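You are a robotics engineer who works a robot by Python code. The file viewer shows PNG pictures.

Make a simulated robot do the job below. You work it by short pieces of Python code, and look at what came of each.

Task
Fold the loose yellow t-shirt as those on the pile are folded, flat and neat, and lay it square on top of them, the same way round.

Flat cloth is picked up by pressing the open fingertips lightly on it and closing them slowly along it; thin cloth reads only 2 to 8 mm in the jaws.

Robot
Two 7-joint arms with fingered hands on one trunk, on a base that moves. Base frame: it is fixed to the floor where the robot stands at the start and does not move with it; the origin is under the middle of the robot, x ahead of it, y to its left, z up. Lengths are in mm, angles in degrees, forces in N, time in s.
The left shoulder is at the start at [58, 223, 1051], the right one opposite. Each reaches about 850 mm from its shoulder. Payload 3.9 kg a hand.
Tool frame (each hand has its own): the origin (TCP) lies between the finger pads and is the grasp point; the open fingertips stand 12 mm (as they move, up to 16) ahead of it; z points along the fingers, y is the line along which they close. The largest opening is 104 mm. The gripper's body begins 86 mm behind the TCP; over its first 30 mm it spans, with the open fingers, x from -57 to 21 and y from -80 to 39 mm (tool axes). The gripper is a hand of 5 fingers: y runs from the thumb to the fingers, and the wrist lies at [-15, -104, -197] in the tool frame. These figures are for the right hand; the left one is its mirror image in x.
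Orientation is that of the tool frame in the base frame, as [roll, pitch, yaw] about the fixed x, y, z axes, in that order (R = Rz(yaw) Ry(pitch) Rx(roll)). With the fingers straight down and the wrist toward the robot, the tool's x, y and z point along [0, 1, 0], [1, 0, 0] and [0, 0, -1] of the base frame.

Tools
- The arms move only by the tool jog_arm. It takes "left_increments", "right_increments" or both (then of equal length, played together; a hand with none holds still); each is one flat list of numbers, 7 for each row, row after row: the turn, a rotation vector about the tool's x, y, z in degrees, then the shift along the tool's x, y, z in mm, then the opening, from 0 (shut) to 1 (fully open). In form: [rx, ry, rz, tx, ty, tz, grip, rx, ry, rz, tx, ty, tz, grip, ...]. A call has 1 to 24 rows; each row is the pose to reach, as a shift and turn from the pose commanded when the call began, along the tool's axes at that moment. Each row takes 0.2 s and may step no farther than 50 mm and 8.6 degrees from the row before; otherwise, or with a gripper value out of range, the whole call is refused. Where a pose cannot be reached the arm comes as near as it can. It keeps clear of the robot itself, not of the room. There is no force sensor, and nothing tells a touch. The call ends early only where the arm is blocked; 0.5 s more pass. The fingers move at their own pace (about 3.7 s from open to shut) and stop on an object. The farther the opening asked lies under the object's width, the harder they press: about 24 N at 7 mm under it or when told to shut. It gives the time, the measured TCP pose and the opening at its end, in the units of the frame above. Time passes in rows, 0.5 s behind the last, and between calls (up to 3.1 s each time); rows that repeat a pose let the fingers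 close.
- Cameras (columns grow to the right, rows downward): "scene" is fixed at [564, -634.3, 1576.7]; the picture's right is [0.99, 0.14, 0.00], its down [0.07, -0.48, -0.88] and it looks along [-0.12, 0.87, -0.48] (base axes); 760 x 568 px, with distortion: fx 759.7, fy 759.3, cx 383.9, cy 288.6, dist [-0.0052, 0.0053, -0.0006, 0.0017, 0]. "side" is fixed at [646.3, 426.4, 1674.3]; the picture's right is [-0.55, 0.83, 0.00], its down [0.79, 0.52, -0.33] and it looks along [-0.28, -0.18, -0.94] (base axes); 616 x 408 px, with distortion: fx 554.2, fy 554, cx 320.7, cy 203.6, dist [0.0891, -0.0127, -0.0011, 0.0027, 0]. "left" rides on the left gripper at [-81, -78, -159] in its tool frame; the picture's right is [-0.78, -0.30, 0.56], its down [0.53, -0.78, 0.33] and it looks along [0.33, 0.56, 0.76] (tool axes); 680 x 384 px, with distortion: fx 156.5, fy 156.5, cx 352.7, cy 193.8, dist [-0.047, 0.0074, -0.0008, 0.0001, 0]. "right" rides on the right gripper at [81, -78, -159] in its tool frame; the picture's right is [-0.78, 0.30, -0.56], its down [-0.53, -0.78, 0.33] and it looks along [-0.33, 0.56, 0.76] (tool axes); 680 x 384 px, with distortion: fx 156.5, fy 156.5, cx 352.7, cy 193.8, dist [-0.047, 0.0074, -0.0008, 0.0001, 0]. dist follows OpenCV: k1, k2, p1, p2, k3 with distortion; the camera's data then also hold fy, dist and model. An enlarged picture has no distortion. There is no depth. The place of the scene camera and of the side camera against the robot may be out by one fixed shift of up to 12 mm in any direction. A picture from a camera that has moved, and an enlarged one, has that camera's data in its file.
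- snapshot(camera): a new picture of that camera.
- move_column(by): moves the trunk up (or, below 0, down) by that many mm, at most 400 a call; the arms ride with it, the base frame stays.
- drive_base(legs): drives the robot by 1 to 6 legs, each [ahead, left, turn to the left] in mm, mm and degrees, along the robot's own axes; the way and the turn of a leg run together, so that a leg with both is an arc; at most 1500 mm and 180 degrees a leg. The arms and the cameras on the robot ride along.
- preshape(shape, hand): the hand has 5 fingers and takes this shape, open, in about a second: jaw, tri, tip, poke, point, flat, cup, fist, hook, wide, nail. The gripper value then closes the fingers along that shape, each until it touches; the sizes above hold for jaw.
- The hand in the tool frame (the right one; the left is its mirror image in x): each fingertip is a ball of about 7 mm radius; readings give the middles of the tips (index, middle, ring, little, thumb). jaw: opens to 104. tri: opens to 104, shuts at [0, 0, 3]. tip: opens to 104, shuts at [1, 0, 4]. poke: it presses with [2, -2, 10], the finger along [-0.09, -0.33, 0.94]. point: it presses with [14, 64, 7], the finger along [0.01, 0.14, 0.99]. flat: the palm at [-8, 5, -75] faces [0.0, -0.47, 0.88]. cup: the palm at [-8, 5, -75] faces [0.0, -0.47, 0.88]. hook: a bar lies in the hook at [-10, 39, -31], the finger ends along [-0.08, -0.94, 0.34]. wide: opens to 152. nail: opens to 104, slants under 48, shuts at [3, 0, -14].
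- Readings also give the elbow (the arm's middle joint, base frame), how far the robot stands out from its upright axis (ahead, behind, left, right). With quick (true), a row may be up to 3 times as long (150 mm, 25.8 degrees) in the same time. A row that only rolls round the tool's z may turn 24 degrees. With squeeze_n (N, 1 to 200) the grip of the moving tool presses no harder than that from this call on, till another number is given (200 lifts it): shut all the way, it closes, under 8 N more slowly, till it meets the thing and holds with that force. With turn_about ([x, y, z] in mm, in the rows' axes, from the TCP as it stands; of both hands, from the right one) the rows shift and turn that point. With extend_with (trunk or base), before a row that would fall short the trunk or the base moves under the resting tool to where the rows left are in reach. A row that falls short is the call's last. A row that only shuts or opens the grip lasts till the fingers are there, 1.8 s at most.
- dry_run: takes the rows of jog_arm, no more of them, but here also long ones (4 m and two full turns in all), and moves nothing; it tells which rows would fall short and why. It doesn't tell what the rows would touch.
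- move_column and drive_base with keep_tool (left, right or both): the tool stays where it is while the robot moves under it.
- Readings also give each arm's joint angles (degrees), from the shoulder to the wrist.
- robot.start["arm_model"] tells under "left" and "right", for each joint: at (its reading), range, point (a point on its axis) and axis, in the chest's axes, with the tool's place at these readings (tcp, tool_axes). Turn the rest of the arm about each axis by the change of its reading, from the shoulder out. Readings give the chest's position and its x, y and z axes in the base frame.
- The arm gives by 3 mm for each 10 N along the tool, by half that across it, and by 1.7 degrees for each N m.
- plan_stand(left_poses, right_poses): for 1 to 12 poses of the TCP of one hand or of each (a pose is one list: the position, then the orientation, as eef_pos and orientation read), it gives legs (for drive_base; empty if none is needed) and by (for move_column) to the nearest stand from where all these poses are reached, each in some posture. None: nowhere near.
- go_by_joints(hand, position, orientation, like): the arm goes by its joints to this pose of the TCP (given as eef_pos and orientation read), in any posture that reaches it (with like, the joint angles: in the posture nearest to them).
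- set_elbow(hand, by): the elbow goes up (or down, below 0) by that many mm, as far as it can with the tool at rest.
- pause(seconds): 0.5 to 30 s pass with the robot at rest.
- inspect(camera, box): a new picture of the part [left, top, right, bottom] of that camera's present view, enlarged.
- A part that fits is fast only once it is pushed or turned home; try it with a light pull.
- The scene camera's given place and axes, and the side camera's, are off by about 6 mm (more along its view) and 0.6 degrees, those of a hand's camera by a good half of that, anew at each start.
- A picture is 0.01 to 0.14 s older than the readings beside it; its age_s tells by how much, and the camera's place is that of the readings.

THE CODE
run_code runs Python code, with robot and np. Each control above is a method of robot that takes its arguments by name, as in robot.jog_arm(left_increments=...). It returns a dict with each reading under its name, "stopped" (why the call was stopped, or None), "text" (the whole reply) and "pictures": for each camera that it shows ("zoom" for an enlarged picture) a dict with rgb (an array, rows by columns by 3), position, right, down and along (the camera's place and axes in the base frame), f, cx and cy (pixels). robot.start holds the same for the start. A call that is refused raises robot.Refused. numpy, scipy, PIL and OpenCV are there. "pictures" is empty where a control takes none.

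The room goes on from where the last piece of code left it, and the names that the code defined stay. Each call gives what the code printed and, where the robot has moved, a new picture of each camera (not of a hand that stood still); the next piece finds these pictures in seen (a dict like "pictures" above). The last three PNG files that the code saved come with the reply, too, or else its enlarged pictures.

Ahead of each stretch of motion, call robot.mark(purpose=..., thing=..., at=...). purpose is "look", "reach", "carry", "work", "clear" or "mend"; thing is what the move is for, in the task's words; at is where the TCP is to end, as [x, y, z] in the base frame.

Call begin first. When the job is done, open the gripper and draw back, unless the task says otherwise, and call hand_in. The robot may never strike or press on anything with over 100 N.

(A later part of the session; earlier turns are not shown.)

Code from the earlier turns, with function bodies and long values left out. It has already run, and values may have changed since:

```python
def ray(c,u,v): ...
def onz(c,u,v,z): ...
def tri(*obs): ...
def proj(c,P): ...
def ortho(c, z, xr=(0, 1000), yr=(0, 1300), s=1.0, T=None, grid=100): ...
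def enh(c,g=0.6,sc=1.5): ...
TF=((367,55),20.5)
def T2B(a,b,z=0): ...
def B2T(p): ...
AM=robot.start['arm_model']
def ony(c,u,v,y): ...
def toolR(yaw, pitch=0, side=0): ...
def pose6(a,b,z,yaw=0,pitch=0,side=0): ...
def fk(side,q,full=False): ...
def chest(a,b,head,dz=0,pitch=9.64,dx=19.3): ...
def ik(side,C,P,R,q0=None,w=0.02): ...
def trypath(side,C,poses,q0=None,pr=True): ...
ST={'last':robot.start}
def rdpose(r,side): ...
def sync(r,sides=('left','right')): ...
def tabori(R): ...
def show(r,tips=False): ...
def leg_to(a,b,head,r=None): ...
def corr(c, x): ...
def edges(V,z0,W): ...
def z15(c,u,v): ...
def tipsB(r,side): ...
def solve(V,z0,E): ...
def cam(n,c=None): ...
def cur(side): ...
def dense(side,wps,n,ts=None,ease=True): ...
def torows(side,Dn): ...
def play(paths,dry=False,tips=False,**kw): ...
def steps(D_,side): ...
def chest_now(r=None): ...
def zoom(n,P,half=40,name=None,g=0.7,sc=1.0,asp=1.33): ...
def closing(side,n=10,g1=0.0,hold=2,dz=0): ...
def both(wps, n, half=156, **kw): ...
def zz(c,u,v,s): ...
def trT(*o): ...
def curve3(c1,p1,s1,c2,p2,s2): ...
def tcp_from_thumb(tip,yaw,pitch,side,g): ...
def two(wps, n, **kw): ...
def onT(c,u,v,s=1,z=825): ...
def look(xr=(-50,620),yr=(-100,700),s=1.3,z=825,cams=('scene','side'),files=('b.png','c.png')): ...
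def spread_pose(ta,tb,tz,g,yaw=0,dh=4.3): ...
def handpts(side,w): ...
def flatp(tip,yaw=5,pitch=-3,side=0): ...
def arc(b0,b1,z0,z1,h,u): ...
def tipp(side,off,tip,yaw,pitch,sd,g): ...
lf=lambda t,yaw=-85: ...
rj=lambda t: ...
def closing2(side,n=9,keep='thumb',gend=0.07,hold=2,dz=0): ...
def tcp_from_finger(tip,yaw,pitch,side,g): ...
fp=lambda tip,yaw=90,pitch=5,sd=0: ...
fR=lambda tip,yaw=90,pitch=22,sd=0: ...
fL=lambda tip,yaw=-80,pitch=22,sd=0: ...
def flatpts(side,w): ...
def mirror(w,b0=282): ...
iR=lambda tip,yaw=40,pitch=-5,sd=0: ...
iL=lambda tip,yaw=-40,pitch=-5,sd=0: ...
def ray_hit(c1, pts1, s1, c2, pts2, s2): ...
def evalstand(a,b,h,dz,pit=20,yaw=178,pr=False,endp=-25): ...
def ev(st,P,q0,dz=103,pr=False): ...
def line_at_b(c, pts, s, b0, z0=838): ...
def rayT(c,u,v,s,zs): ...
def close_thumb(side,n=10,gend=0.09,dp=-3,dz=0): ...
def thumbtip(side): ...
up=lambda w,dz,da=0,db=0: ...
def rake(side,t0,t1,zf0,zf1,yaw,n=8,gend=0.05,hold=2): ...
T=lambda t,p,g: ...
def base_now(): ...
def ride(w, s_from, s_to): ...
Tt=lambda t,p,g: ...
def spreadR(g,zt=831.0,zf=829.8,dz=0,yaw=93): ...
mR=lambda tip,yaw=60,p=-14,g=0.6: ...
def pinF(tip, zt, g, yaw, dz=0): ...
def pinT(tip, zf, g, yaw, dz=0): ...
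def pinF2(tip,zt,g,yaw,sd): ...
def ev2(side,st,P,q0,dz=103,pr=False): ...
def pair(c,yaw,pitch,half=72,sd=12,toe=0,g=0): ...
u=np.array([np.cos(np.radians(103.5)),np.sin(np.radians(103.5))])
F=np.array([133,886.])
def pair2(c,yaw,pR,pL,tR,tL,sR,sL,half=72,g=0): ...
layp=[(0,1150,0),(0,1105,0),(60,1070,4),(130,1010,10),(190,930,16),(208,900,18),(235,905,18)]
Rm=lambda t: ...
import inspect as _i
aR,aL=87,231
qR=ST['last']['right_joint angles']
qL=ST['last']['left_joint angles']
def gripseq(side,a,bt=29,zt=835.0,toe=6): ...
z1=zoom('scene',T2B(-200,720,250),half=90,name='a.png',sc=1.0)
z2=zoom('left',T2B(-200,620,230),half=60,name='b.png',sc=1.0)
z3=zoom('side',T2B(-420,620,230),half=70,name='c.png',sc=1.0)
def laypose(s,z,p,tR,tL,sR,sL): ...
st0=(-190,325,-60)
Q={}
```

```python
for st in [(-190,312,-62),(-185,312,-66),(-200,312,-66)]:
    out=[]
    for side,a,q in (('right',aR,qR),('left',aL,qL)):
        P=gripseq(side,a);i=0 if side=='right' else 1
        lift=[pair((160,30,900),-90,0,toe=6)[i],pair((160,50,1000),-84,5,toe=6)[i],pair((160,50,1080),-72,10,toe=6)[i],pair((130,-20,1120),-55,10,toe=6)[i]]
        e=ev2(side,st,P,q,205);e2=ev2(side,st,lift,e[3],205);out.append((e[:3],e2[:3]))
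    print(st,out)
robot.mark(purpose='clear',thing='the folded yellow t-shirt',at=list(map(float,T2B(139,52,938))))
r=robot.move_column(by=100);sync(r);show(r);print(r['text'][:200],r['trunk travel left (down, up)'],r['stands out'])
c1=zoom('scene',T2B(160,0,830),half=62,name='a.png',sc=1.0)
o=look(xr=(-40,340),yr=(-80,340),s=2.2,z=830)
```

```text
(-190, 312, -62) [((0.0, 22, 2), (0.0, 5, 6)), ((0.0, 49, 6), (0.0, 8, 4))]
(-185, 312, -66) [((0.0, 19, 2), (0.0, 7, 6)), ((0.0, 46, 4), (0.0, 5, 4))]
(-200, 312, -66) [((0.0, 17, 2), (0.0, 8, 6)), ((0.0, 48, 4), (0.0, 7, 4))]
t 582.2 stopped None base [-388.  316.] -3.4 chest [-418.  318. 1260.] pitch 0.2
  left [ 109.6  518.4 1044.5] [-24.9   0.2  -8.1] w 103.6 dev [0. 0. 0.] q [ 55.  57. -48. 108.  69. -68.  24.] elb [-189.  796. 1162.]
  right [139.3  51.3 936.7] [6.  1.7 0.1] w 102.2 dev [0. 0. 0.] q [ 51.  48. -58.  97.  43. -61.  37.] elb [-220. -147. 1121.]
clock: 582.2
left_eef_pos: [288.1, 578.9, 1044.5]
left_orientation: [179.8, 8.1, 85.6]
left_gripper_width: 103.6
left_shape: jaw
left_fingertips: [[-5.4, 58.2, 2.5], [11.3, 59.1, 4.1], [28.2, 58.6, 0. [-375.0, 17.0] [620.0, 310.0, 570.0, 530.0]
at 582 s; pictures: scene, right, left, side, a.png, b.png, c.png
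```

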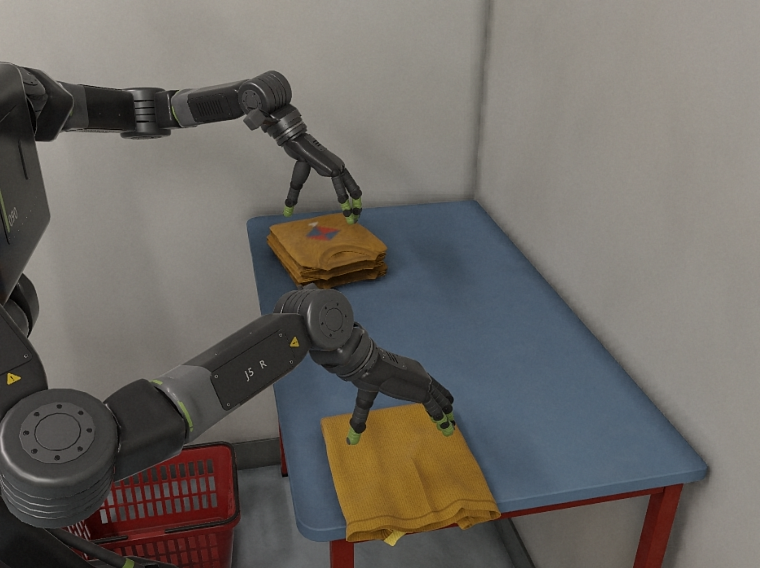

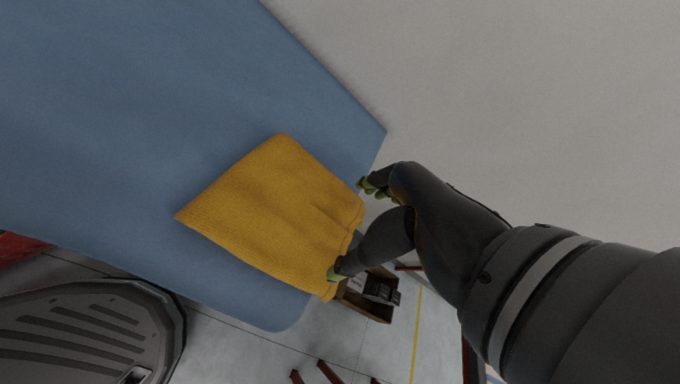

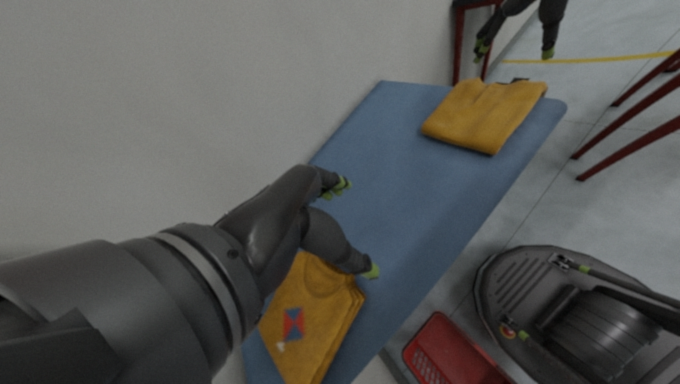

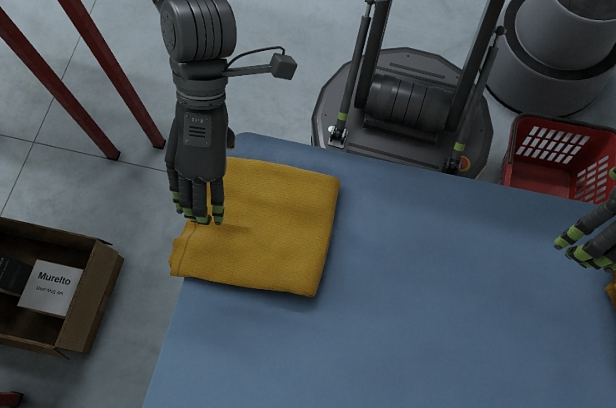

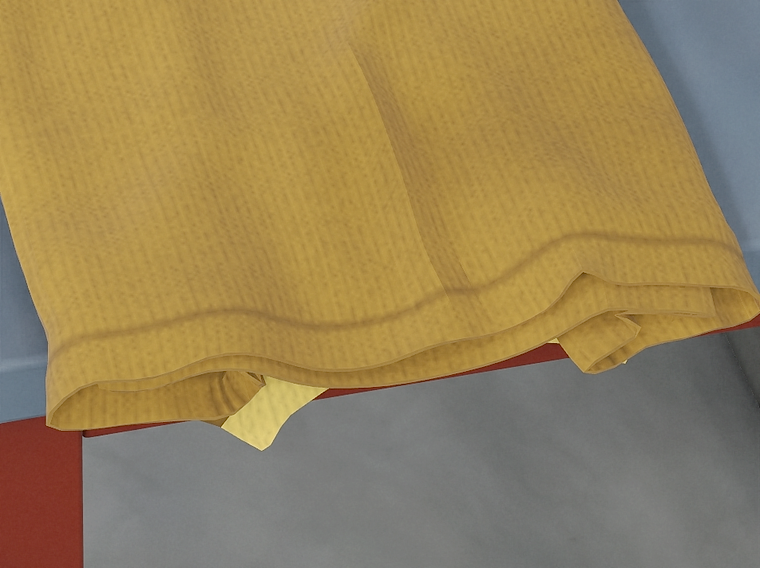

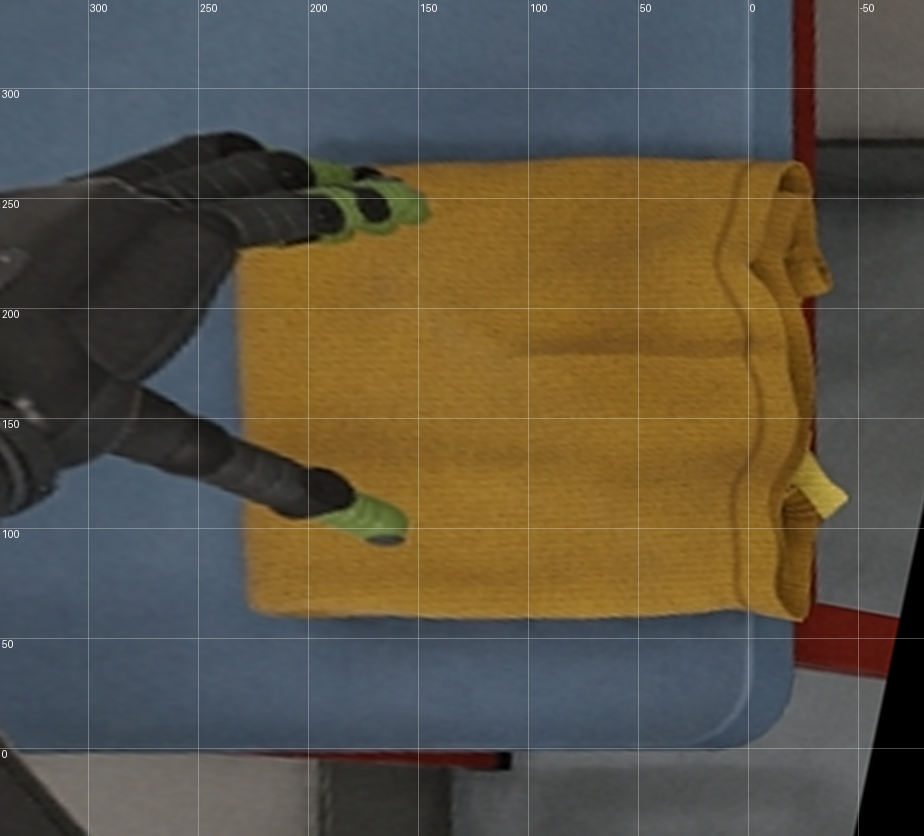

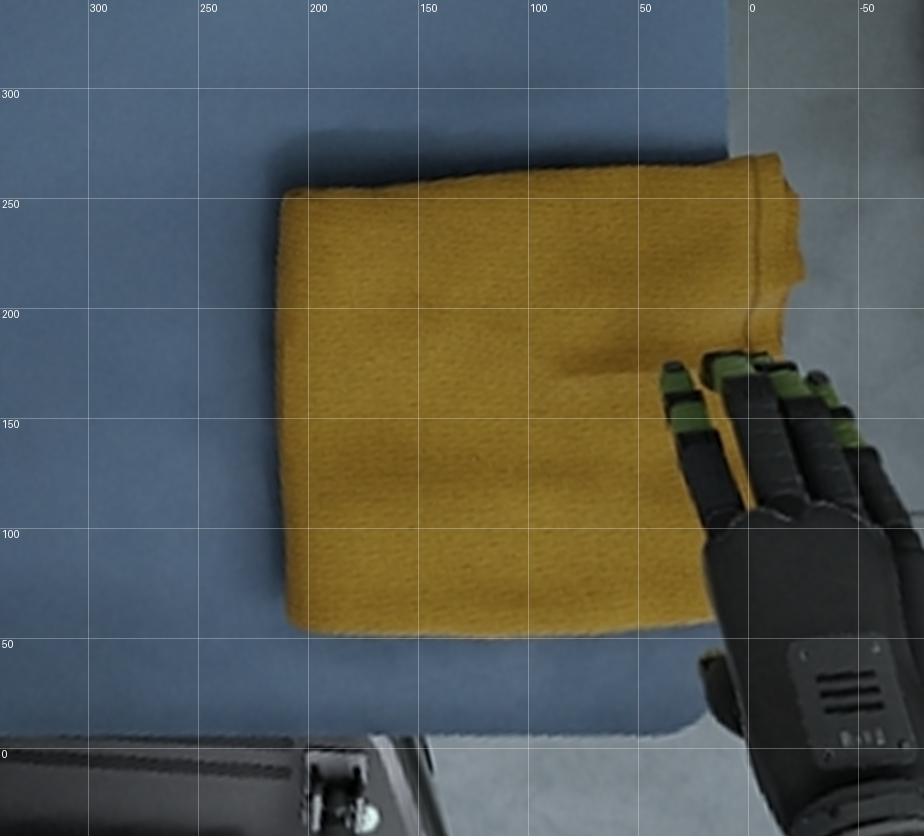

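```python
pz0=zoom('scene',T2B(158,770,870),half=55,name='a.png',sc=1.0)
cl0=cam('left',robot.snapshot(camera='left')['pictures']['left'])
pzl=zoom('left',T2B(130,760,879),half=90)
ortho(pzl,879,xr=(0,330),yr=(590,940),s=2.4,T=TF,grid=50).save('b.png')
ortho(pz0,879,xr=(0,330),yr=(590,940),s=2.4,T=TF,grid=50).save('c.png')
def ev2(side,st,P,q0,dz=203,pr=False):
    C=chest(*st,dz,0.2,-30);q=np.array(q0,float);worst=0;mar=99;j=None;m=AM[side];lo_,hi_=np.array(m['range']).T
    for p in P:
        q,e,er,pts=ik(side,C,T2B(*p[:3]),toolR(*p[3:6]),q);worst=max(worst,e+er);mm=np.minimum(q-lo_,hi_-q)
        if mm.min()<mar: mar=mm.min();j=int(mm.argmin())+1
        if pr: print(side,np.round(p[:6]),round(e),round(er),q.round(),'elb',B2T(pts[3]).round(),'wr',B2T(pts[5]).round())
    return round(float(worst),1),round(float(mar)),j,q
for s in ('right','left'): print(ev2(s,base_now(),[cur(s)],ST['last'][s+'_joint angles']),ST['last'][s+'_joint angles'])
print(leg_to(-190,315,-61))
```

```text
(0.0, 47, 4, array([ 51.07586172,  47.21556568, -58.38593305,  96.99492985,
        42.56953368, -61.55479472,  37.3189772 ])) [50.9, 47.6, -58.3, 97.1, 42.8, -61.3, 37.2]
(0.0, 36, 4, array([ 54.8004806 ,  57.49710292, -48.36802255, 107.72537689,
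        69.25405261, -67.75954708,  23.15849859])) [55.0, 57.2, -48.5, 108.0, 69.0, -68.1, 23.5]
[175.57976984104792, 109.25581988967319, -57.6]
at 582 s; pictures: a.png, b.png, c.png
```

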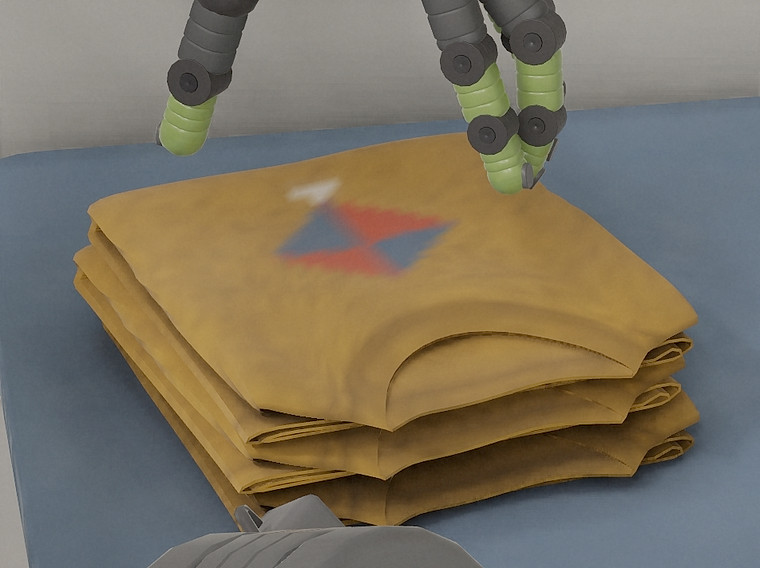

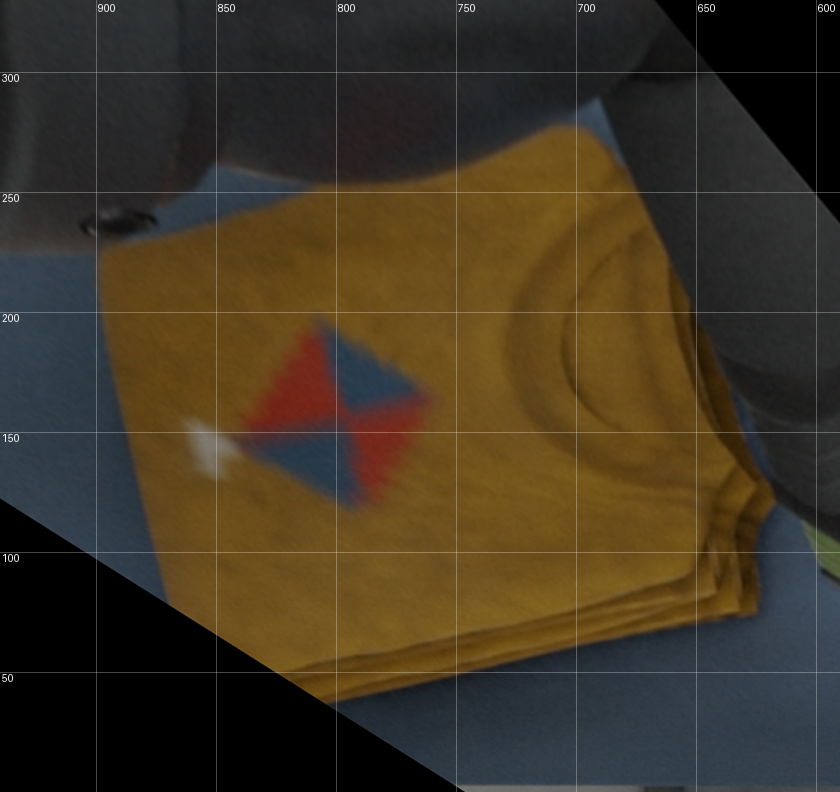

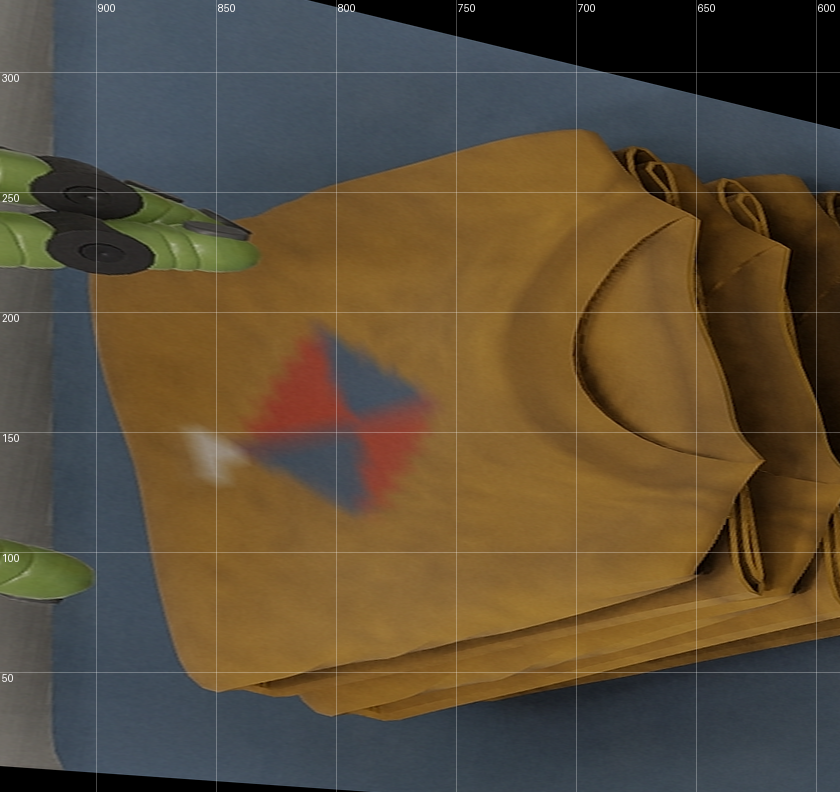

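```python
s0=np.array(base_now());s1=np.array([-190,315,-61.])
for s in ('right','left'): print(s,np.round(ride(cur(s),s0,s1)))
robot.mark(purpose='reach',thing='the folded yellow t-shirt',at=list(map(float,T2B(*ride(cur('left'),s0,s1)[:3]))))
r=robot.drive_base(legs=[leg_to(*s1)]);sync(r);show(r);print(r['text'][-300:])
```

```text
right [-131. -272.  937.  -52.    2.    0.    1.]
left [ 2.480e+02  3.000e+00  1.044e+03 -8.200e+01  0.000e+00 -8.000e+00
  1.000e+00]
t 585.3 stopped None base [-194.  314.] -61.0 chest [-207.  340. 1260.] pitch 0.1
  left [ 2.4340e+02 -9.0000e-01  1.0459e+03] [-82.8   0.3  -8.1] w 103.6 dev [0. 0. 0.] q [ 55.  57. -48. 108.  69. -68.  24.] elb [ 320.  399. 1163.]
  right [-136.6 -274.9  937.7] [-51.9   1.7   0.1] w 102.2 dev [0. 0. 0.] q [ 51.  48. -58.  97.  43. -61.  37.] elb [-495.  -77. 1122.]
.3, 37.3]
right_elbow: [-70.0, -190.9, 1122.0]
trunk travel left (down, up): [-374.0, 17.0]
robot x, y, heading: [75.4, 281.4, -40.5]
stands out: [620.0, 320.0, 570.0, 530.0]
chest position: [53.9, 300.6, 1260.2]
chest axes: [[0.7578, -0.6525, -0.0021], [0.6525, 0.7578, 0.0], [0.0016, -0.0014, 1.0]]
at 585 s; pictures: scene, right, left, side
```

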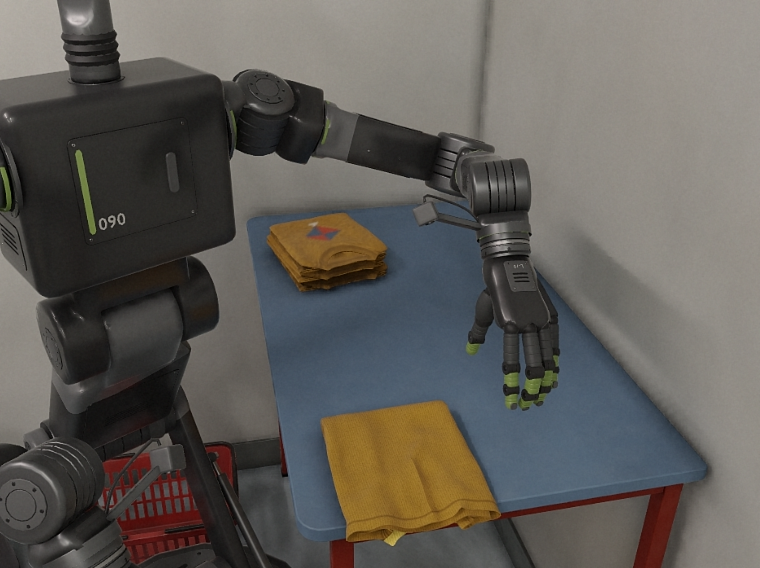

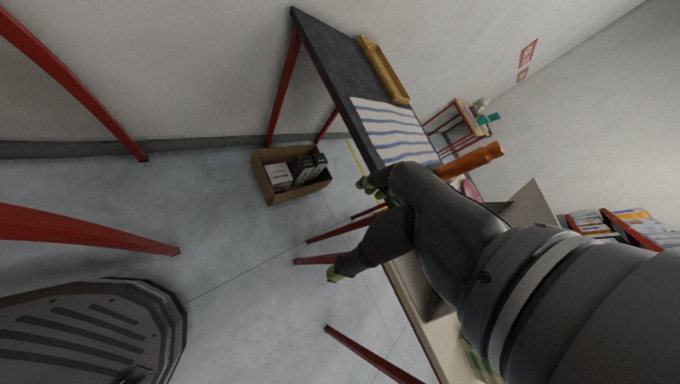

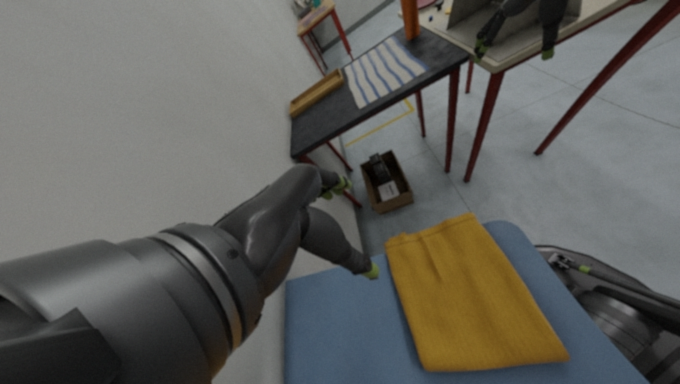

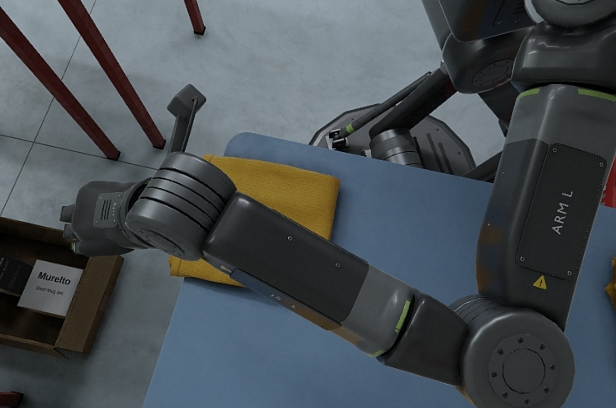

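```python
zl=zoom('left',T2B(160,20,830),half=50,name='a.png',sc=1.4)
zs=zoom('scene',T2B(160,0,830),half=62,name='b.png',sc=1.0)
cl=cam('left',robot.snapshot(camera='left')['pictures']['left'])
zl2=zoom('left',T2B(160,90,830),half=100)
ortho(zl2,832,xr=(-40,340),yr=(-80,340),s=2.2,T=TF,grid=50).save('c.png')
```

```text
at 585 s; pictures: a.png, b.png, c.png
```

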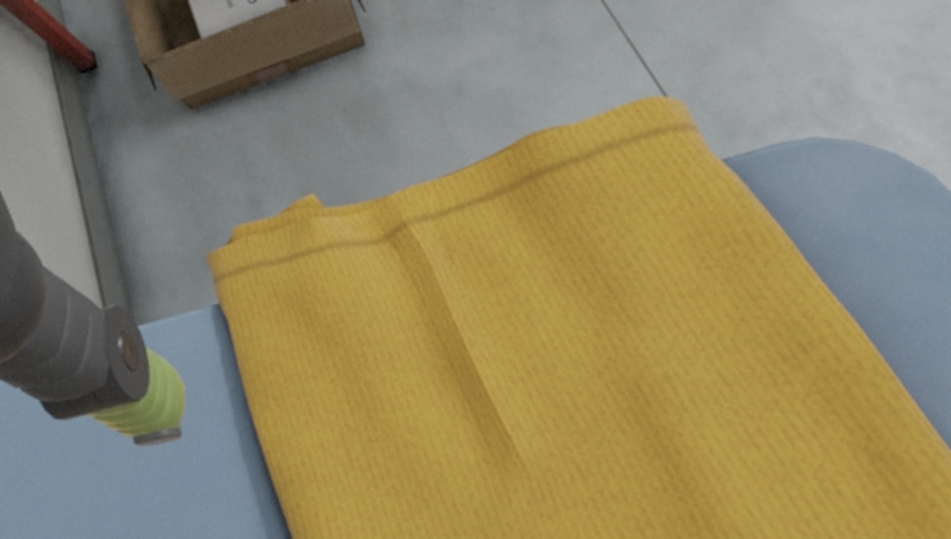

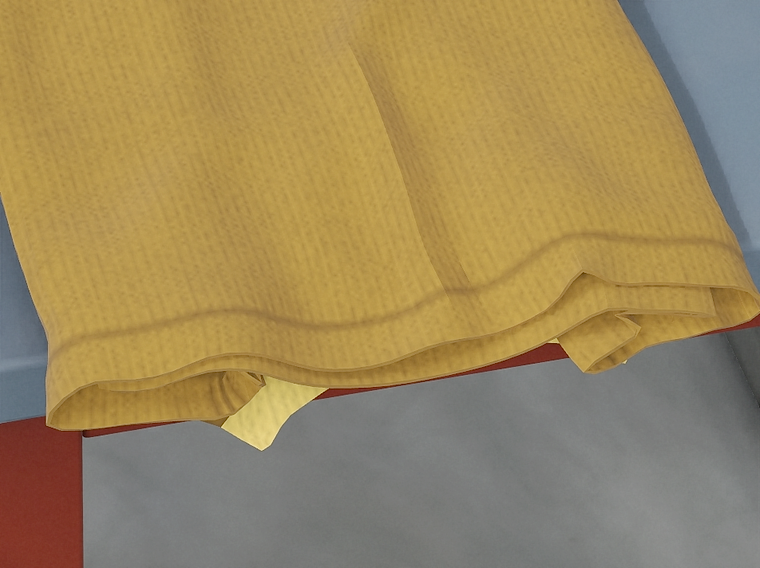

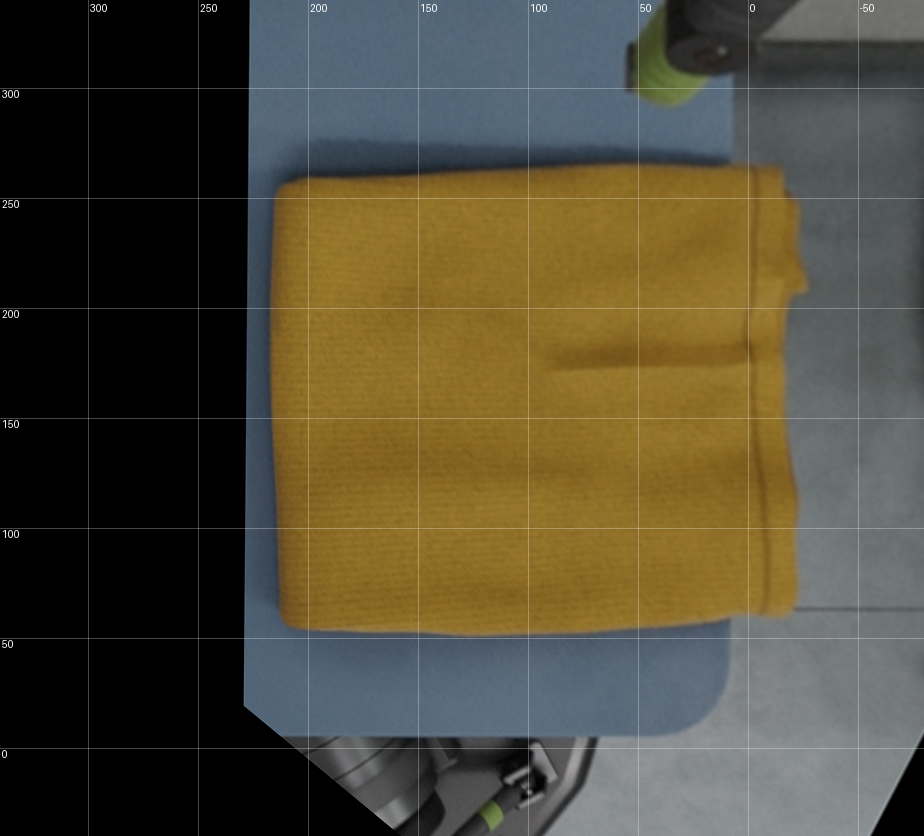

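```python
def gp(side,a,bt,zt,bf,zf,toe=6):
    sd=12 if side=='right' else -12;y=-90+(toe if side=='right' else -toe)
    sp=np.hypot(bt-bf,zt-zf);p=np.degrees(np.arctan2(zf-zt+0.7,bt-bf));g=max((sp-15)/104,0)
    return tcp_from_thumb([a,bt,zt],y,p,sd,g)
aR,aL=87,233
GS=[(40,872,-55,838),(40,834.5,-54,797),(40,834.5,-20,797),(40,834.5,-6,801),(36,834.5,-5,815),(32,834.5,-3,827),(29,834.5,6,834)]
for side,a in (('right',aR),('left',aL)):
    for s in GS:
        w=gp(side,a,*s);h=handpts(side,w);print(side,np.round(w[:5]),round(w[6],2),{k:h[k].astype(int).tolist() for k in ('index','middle','ring','little','cam')})
    print(ev2(side,base_now(),[gp(side,a,*s) for s in GS],ST['last'][side+'_joint angles']))
n=20
DR=dense('right',[[-10,-130,925,-68,-8,6,0.9],up(gp('right',aR,*GS[0]),12,-4,-6),gp('right',aR,40,856,-55,820)],n,ts=[7,15,20])
DL=dense('left',[[250,-5,970,-90,-10,-11,0.9],up(gp('left',aL,*GS[0]),12,2,0),gp('left',aL,40,856,-55,820)],n,ts=[7,15,20])
print(steps(DR,'right'),steps(DL,'left'),[round(np.linalg.norm(handpts('right',DR[k])['cam']-handpts('left',DL[k])['cam'])) for k in range(n)])
r=play({'right':DR,'left':DL},dry=True)
```

```text
right [ 91.  -8. 858. -84. -19.] 0.83 {'index': [103, -54, 839], 'middle': [86, -55, 836], 'ring': [69, -57, 836], 'little': [52, -63, 843], 'cam': [136, 13, 1047]}
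right [ 91.  -8. 819. -84. -21.] 0.83 {'index': [103, -53, 798], 'middle': [86, -54, 795], 'ring': [69, -56, 795], 'little': [52, -62, 802], 'cam': [136, 7, 1008]}
right [ 90.   8. 819. -84. -32.] 0.54 {'index': [99, -19, 798], 'middle': [83, -19, 795], 'ring': [65, -21, 795], 'little': [49, -29, 801], 'cam': [138, -10, 1006]}
right [ 89.  15. 820. -84. -35.] 0.4 {'index': [98, -6, 802], 'middle': [81, -5, 799], 'ring': [64, -7, 799], 'little': [47, -16, 805], 'cam': [139, -16, 1006]}
right [ 89.  14. 828. -84. -25.] 0.29 {'index': [97, -5, 816], 'middle': [81, -5, 813], 'ring': [63, -7, 813], 'little': [47, -14, 820], 'cam': [135, 18, 1017]}
right [ 88.  14. 834. -84. -11.] 0.2 {'index': [97, -2, 828], 'middle': [80, -3, 824], 'ring': [63, -5, 825], 'little': [46, -11, 833], 'cam': [130, 62, 1018]}
right [ 88.  18. 838. -84.   0.] 0.08 {'index': [95, 7, 835], 'middle': [79, 5, 831], 'ring': [62, 3, 832], 'little': [45, -1, 840], 'cam': [125, 101, 1009]}
(0.0, 21, 6, array([ 38.71493025,  -0.20298489, -78.66511353,  89.41012657,
        -1.30134253, -94.42750174, 103.83818669]))
left [229.  -8. 858. -96. -19.] 0.83 {'index': [217, -54, 839], 'middle': [234, -55, 836], 'ring': [251, -57, 836], 'little': [268, -63, 843], 'cam': [184, 13, 1047]}
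left [229.  -8. 819. -96. -21.] 0.83 {'index': [217, -53, 798], 'middle': [234, -54, 795], 'ring': [251, -56, 795], 'little': [268, -62, 802], 'cam': [184, 7, 1008]}
left [230.   8. 819. -96. -32.] 0.54 {'index': [221, -19, 798], 'middle': [237, -19, 795], 'ring': [255, -21, 795], 'little': [271, -29, 801], 'cam': [182, -10, 1006]}
left [231.  15. 820. -96. -35.] 0.4 {'index': [222, -6, 802], 'middle': [239, -5, 799], 'ring': [256, -7, 799], 'little': [273, -16, 805], 'cam': [181, -16, 1006]}
left [231.  14. 828. -96. -25.] 0.29 {'index': [223, -5, 816], 'middle': [239, -5, 813], 'ring': [257, -7, 813], 'little': [273, -14, 820], 'cam': [185, 18, 1017]}
left [232.  14. 834. -96. -11.] 0.2 {'index': [223, -2, 828], 'middle': [240, -3, 824], 'ring': [257, -5, 825], 'little': [274, -11, 833], 'cam': [190, 62, 1018]}
left [232.  18. 838. -96.   0.] 0.08 {'index': [225, 7, 835], 'middle': [241, 5, 831], 'ring': [258, 3, 832], 'little': [275, -1, 840], 'cam': [195, 101, 1009]}
(0.0, 35, 6, array([ 34.61198826,  50.5877523 , -51.78849778,  88.54023655,
        77.20408415, -44.95251165, -11.14042418]))
(np.float64(31.9), np.float64(4.4)) (np.float64(18.1), np.float64(2.2)) [378, 357, 332, 305, 278, 249, 221, 192, 162, 132, 102, 79, 63, 55, 53, 51, 50, 48, 48, 48]
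every row is in reach
left fingertips at the last pose, as now bent (base frame): [[593.0, 74.0, 819.0], [608.0, 78.0, 814.0], [625.0, 83.0, 815.0], [644.0, 84.0, 830.0], [571.0, 182.0, 859.0]]
right fingertips at the last pose, as now bent (base frame): [[486.0, 35.0, 819.0], [471.0, 28.0, 814.0], [456.0, 19.0, 814.0], [440.0, 10.0, 829.0], [432.0, 129.0, 859.0]]
at 585 s; pictures: scene, side
```

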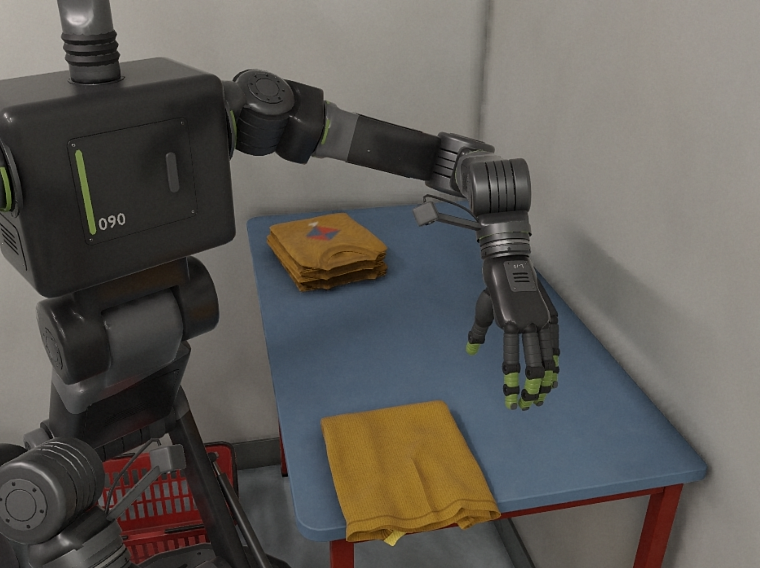

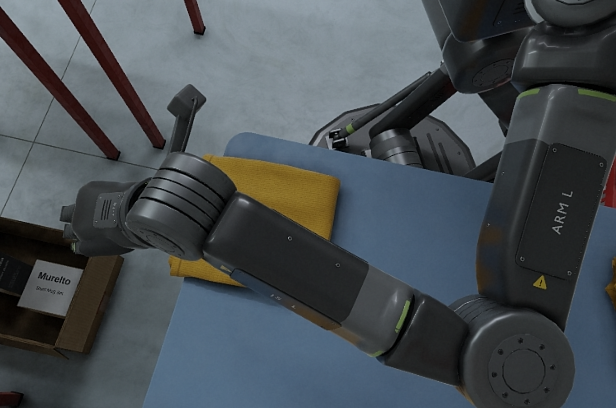

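```python
def gp(side,a,bt,zt,bf,zf,toe=4):
    sp=np.hypot(bt-bf,zt-zf);p=np.degrees(np.arctan2(zf-zt+0.7,bt-bf));g=max((sp-15)/104,0)
    sd=(12.5+0.125*max(-p,0))*(1 if side=='right' else -1);y=-90+(toe if side=='right' else -toe)
    return tcp_from_thumb([a,bt,zt],y,p,sd,g)
for s in GS:
    h=handpts('right',gp('right',aR,*s));h2=handpts('left',gp('left',aL,*s));print({k:h[k].astype(int).tolist() for k in ('index','middle','ring','little')},np.linalg.norm(h['cam']-h2['cam']).round())
for side,a in (('right',aR),('left',aL)): print(ev2(side,base_now(),[gp(side,a,*s) for s in GS],ST['last'][side+'_joint angles']))
n=20
DR=dense('right',[[-10,-130,925,-68,-8,8,0.9],up(gp('right',aR,*GS[0]),12,-6,-6),gp('right',aR,40,858,-55,822)],n,ts=[7,15,20])
DL=dense('left',[[250,-5,970,-90,-10,-13,0.9],up(gp('left',aL,*GS[0]),12,4,0),gp('left',aL,40,858,-55,822)],n,ts=[7,15,20])
print(steps(DR,'right'),steps(DL,'left'),[round(np.linalg.norm(handpts('right',DR[k])['cam']-handpts('left',DL[k])['cam'])) for k in range(n)])
print([int(min(handpts('right',w)[k][2] for k in('thumb','middle'))) for w in DR])
robot.mark(purpose='reach',thing='the open end of the folded yellow t-shirt',at=list(map(float,T2B(*DR[-1][:3]))))
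r=play({'right':DR,'left':DL},tips=True)
for s in ('right','left'): print(np.array([B2T(p) for p in tipsB(r,s)]).round(1))
zs=zoom('scene',T2B(160,0,830),half=72,name='a.png',sc=1.0)
```

```text
{'index': [100, -55, 839], 'middle': [83, -54, 835], 'ring': [66, -56, 835], 'little': [49, -61, 841]} 68.0
{'index': [100, -54, 798], 'middle': [83, -53, 794], 'ring': [66, -54, 793], 'little': [48, -60, 800]} 70.0
{'index': [97, -20, 798], 'middle': [81, -19, 794], 'ring': [63, -19, 793], 'little': [46, -26, 798]} 74.0
{'index': [96, -6, 802], 'middle': [80, -5, 798], 'ring': [62, -5, 797], 'little': [45, -12, 802]} 76.0
{'index': [96, -5, 816], 'middle': [79, -4, 812], 'ring': [62, -5, 811], 'little': [45, -11, 817]} 74.0
{'index': [96, -3, 828], 'middle': [79, -3, 824], 'ring': [62, -4, 824], 'little': [44, -9, 831]} 70.0
{'index': [95, 6, 835], 'middle': [78, 5, 831], 'ring': [61, 4, 832], 'little': [44, 1, 840]} 68.0
(0.0, 20, 6, array([ 37.75759585,  -0.75658605, -77.82351826,  89.09676098,
        -2.64970959, -95.30342253, 104.83177415]))
(0.0, 35, 6, array([ 33.74674799,  50.61402531, -50.92849591,  89.08448102,
        75.65020964, -44.62043929,  -8.38822356]))
(np.float64(31.2), np.float64(4.8)) (np.float64(18.0), np.float64(2.0)) [379, 359, 335, 310, 284, 258, 231, 205, 175, 147, 121, 100, 87, 79, 75, 73, 72, 70, 70, 68]
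[934, 933, 930, 927, 924, 920, 915, 910, 901, 891, 879, 867, 857, 848, 841, 835, 830, 826, 822, 819]
t 589.8 stopped None base [-194.  314.] -61.0 chest [-205.  339. 1260.] pitch 0.2
  left [231.9  -8.6 841.9] [-94.  -20.2 -15. ] w 88.2 dev [ 1.4  0.5 -1.1] q [ 49.  38. -58.  74.  74. -68.  -1.] elb [ 275.  321. 1093.]
    tips [[-5.6, 50.0, 3.6], [10.9, 50.4, 3.8], [26.8, 51.1, 0.0], [43.3, 50.4, -15.1], [0.0, -50.6, 3.6]]
  right [ 91.1  -9.1 842.1] [-86.3 -20.2  14.9] w 86.8 dev [ 1.6  0.  -0.9] q [ 40.   3. -64.  86.  20. -89.  97.] elb [-278.    9. 1014.]
    tips [[5.7, 49.5, 4.3], [-11.0, 49.9, 3.6], [-27.1, 50.9, -0.1], [-42.0, 46.0, -14.9], [0.8, -50.5, 3.4]]
[[100.6 -54.1 822.5]
 [ 84.3 -54.3 819. ]
 [ 67.8 -56.1 818.1]
 [ 49.6 -56.2 829.6]
 [ 89.7  39.4 856.6]]
[[222.3 -54.2 822.7]
 [238.3 -54.1 818.4]
 [254.5 -55.8 817.7]
 [274.1 -60.1 827.6]
 [234.4  40.1 856.1]]
at 590 s; pictures: scene, right, left, side, a.png
```

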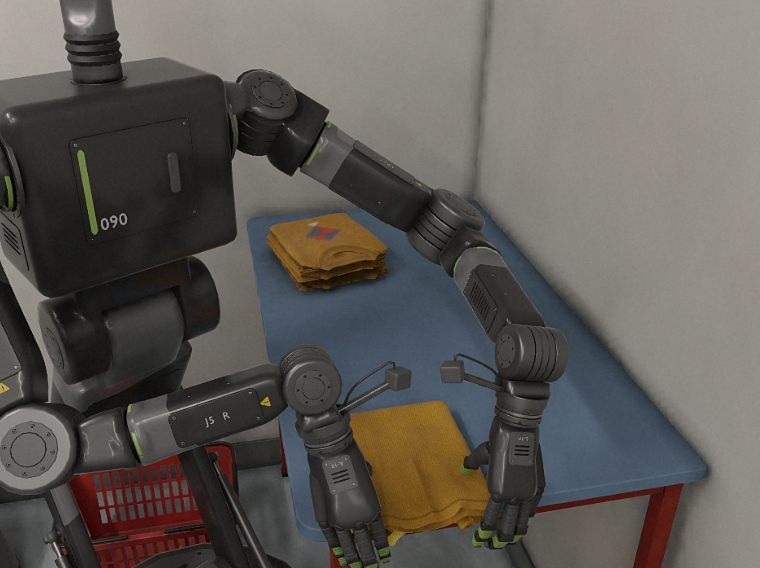

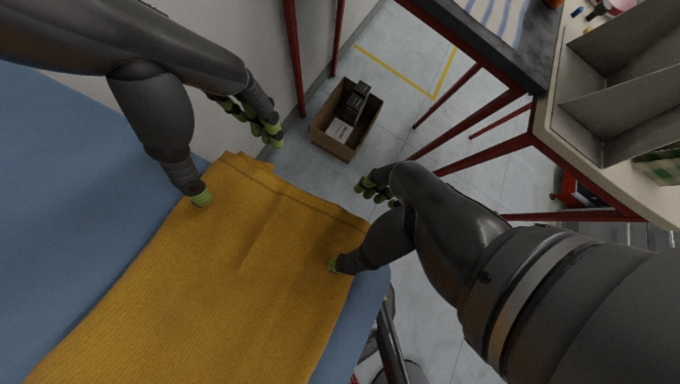

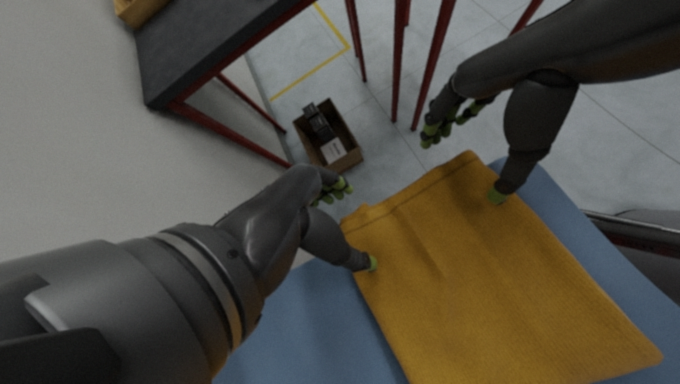

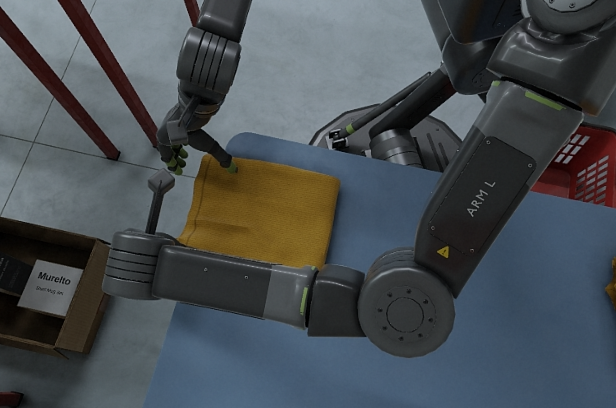

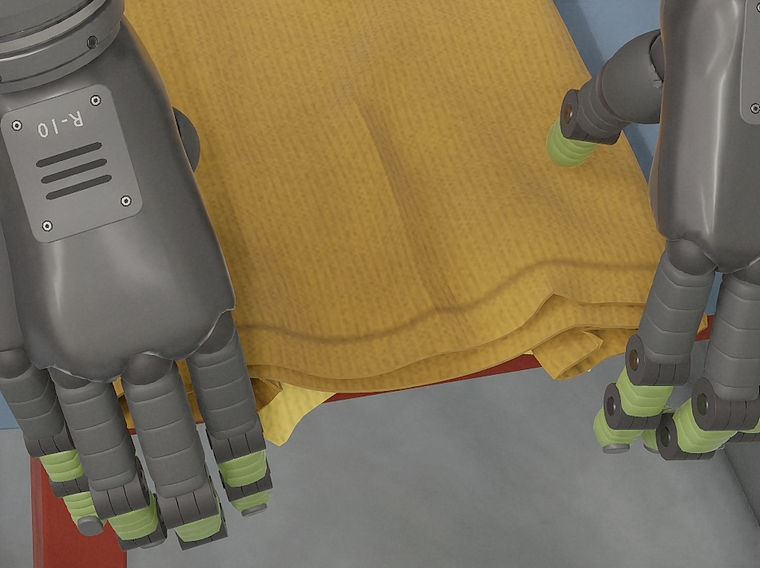

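```python
aR,aL=85,232
def lin(S0,S1,n): return [tuple(np.array(S0)+(np.array(S1)-np.array(S0))*k/n) for k in range(1,n+1)]
S=lin((40,858,-55,822),(40,835.3,-54,797),5)+lin((40,835.3,-54,797),(40,835.3,-20,797),8)+lin((40,835.3,-20,797),(40,835.3,-7,801),3)
S+=[S[-1]]
DR=np.array([gp('right',aR,*s) for s in S]);DL=np.array([gp('left',aL,*s) for s in S])
print(steps(DR,'right'),steps(DL,'left'),np.abs(np.diff(DR[:,6])).max()*104)
robot.mark(purpose='reach',thing='the open end of the folded yellow t-shirt',at=list(map(float,T2B(*DR[-1][:3]))))
r=play({'right':DR,'left':DL},tips=True,squeeze_n=20)
for s in ('right','left'): print(np.array([B2T(p) for p in tipsB(r,s)]).round(1))
zs=zoom('scene',T2B(160,0,830),half=72,name='a.png',sc=1.0)
zr=zoom('right',T2B(232,0,820),half=55,name='b.png',sc=1.2)
zl=zoom('left',T2B(87,0,820),half=55,name='c.png',sc=1.2)
```

```text
(np.float64(5.2), np.float64(1.8)) (np.float64(4.9), np.float64(1.8)) 4.359098725569919
t 593.7 stopped None base [-194.  314.] -61.0 chest [-206.  340. 1261.] pitch 0.1
  left [232.4  14.3 823.4] [-94.3 -35.8 -17.4] w 34.2 dev [1.4 0.1 2.7] q [ 54.  32. -64.  60.  75. -80.  -2.] elb [ 259.  279. 1098.]
    tips [[-5.8, 17.0, 2.6], [11.6, 24.4, 2.7], [27.1, 20.9, 0.0], [43.2, 23.9, -11.9], [-2.2, -21.2, 2.7]]
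  right [ 87.   14.5 820.5] [-85.7 -35.5  17.2] w 42.8 dev [ 1.1  0.2 -0.2] q [ 37.   3. -59.  81.  32. -84.  92.] elb [-285.   17. 1005.]
    tips [[5.9, 27.3, 3.4], [-10.8, 27.8, 4.2], [-26.7, 27.7, 0.1], [-43.3, 30.8, -12.1], [0.1, -28.2, 2.7]]
[[ 95.2  -6.4 803.4]
 [ 79.3  -4.6 798.5]
 [ 62.9  -5.3 797.9]
 [ 44.  -13.2 801.6]
 [ 86.   38.9 834.8]]
[[ 2.251e+02  1.500e+00  8.128e+02]
 [ 2.415e+02 -2.700e+00  8.042e+02]
 [ 2.573e+02  2.000e-01  8.046e+02]
 [ 2.757e+02 -7.500e+00  8.082e+02]
 [ 2.309e+02  3.280e+01  8.343e+02]]
at 594 s; pictures: scene, right, left, side, a.png, b.png, c.png
```

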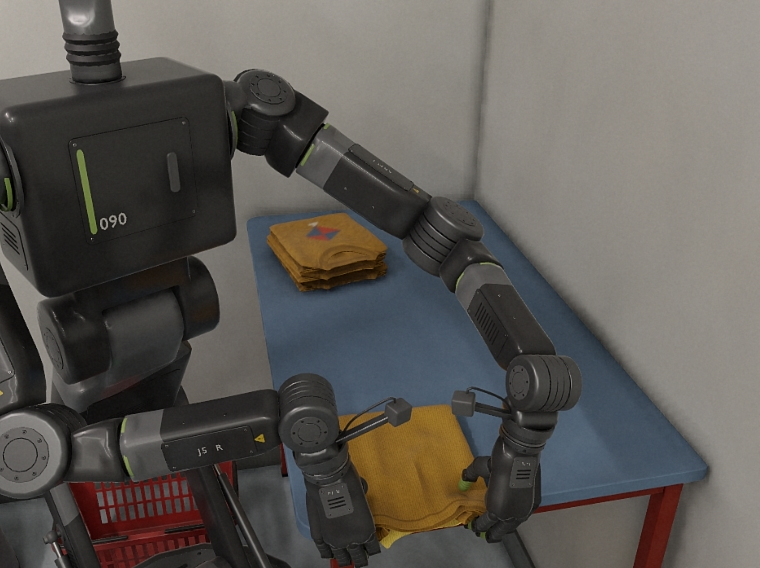

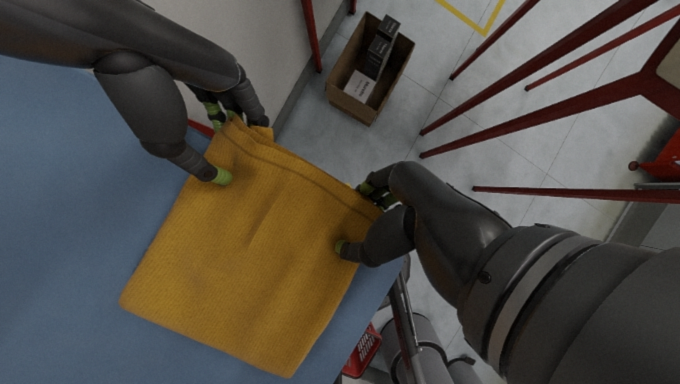

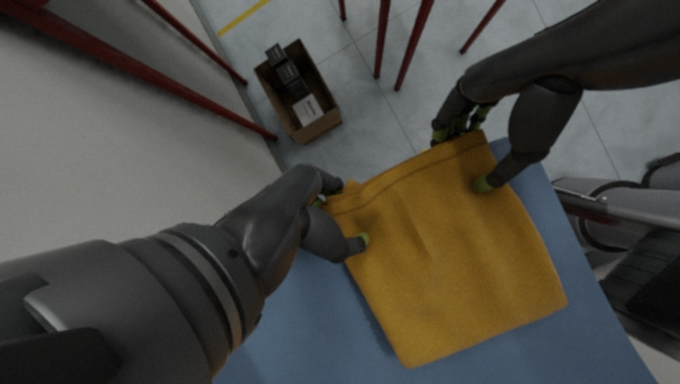

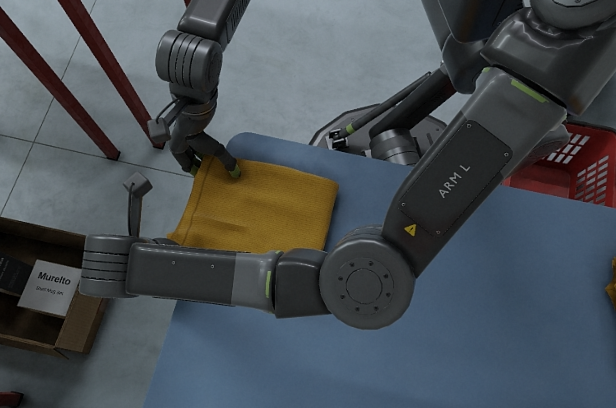

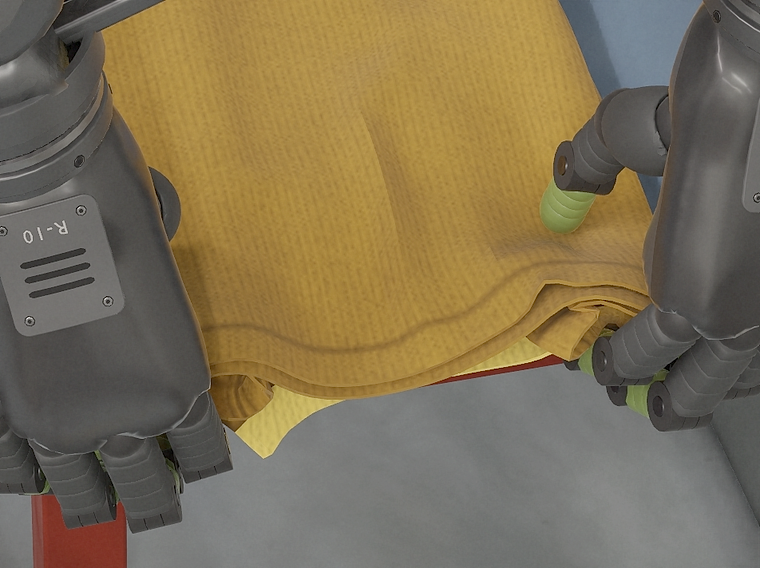

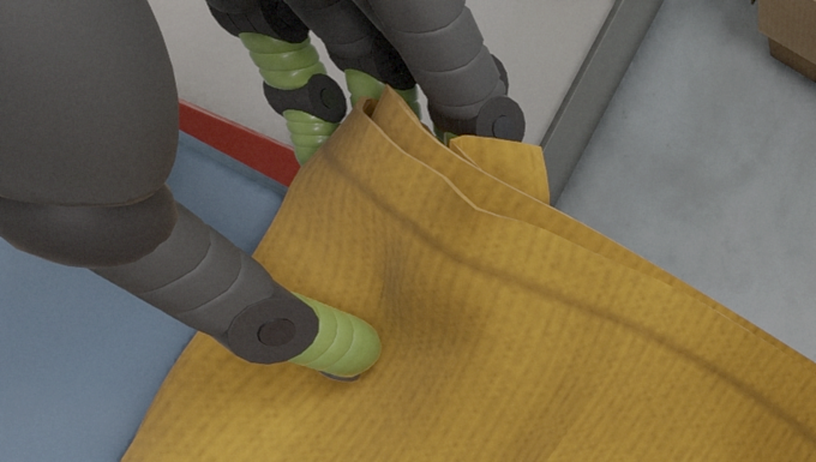

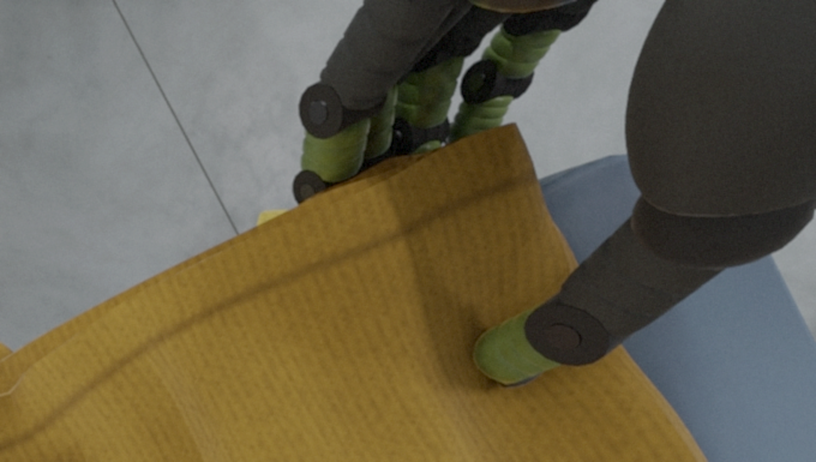

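```python
zs=zoom('scene',T2B(225,-5,818),half=30,name='a.png',sc=1.0,g=0.6)
zs2=zoom('scene',T2B(105,-15,812),half=30,name='b.png',sc=1.0,g=0.6)
zd=zoom('side',T2B(95,-5,825),half=30,name='c.png',sc=1.2,g=0.6)
```

```text
at 594 s; pictures: a.png, b.png, c.png
```

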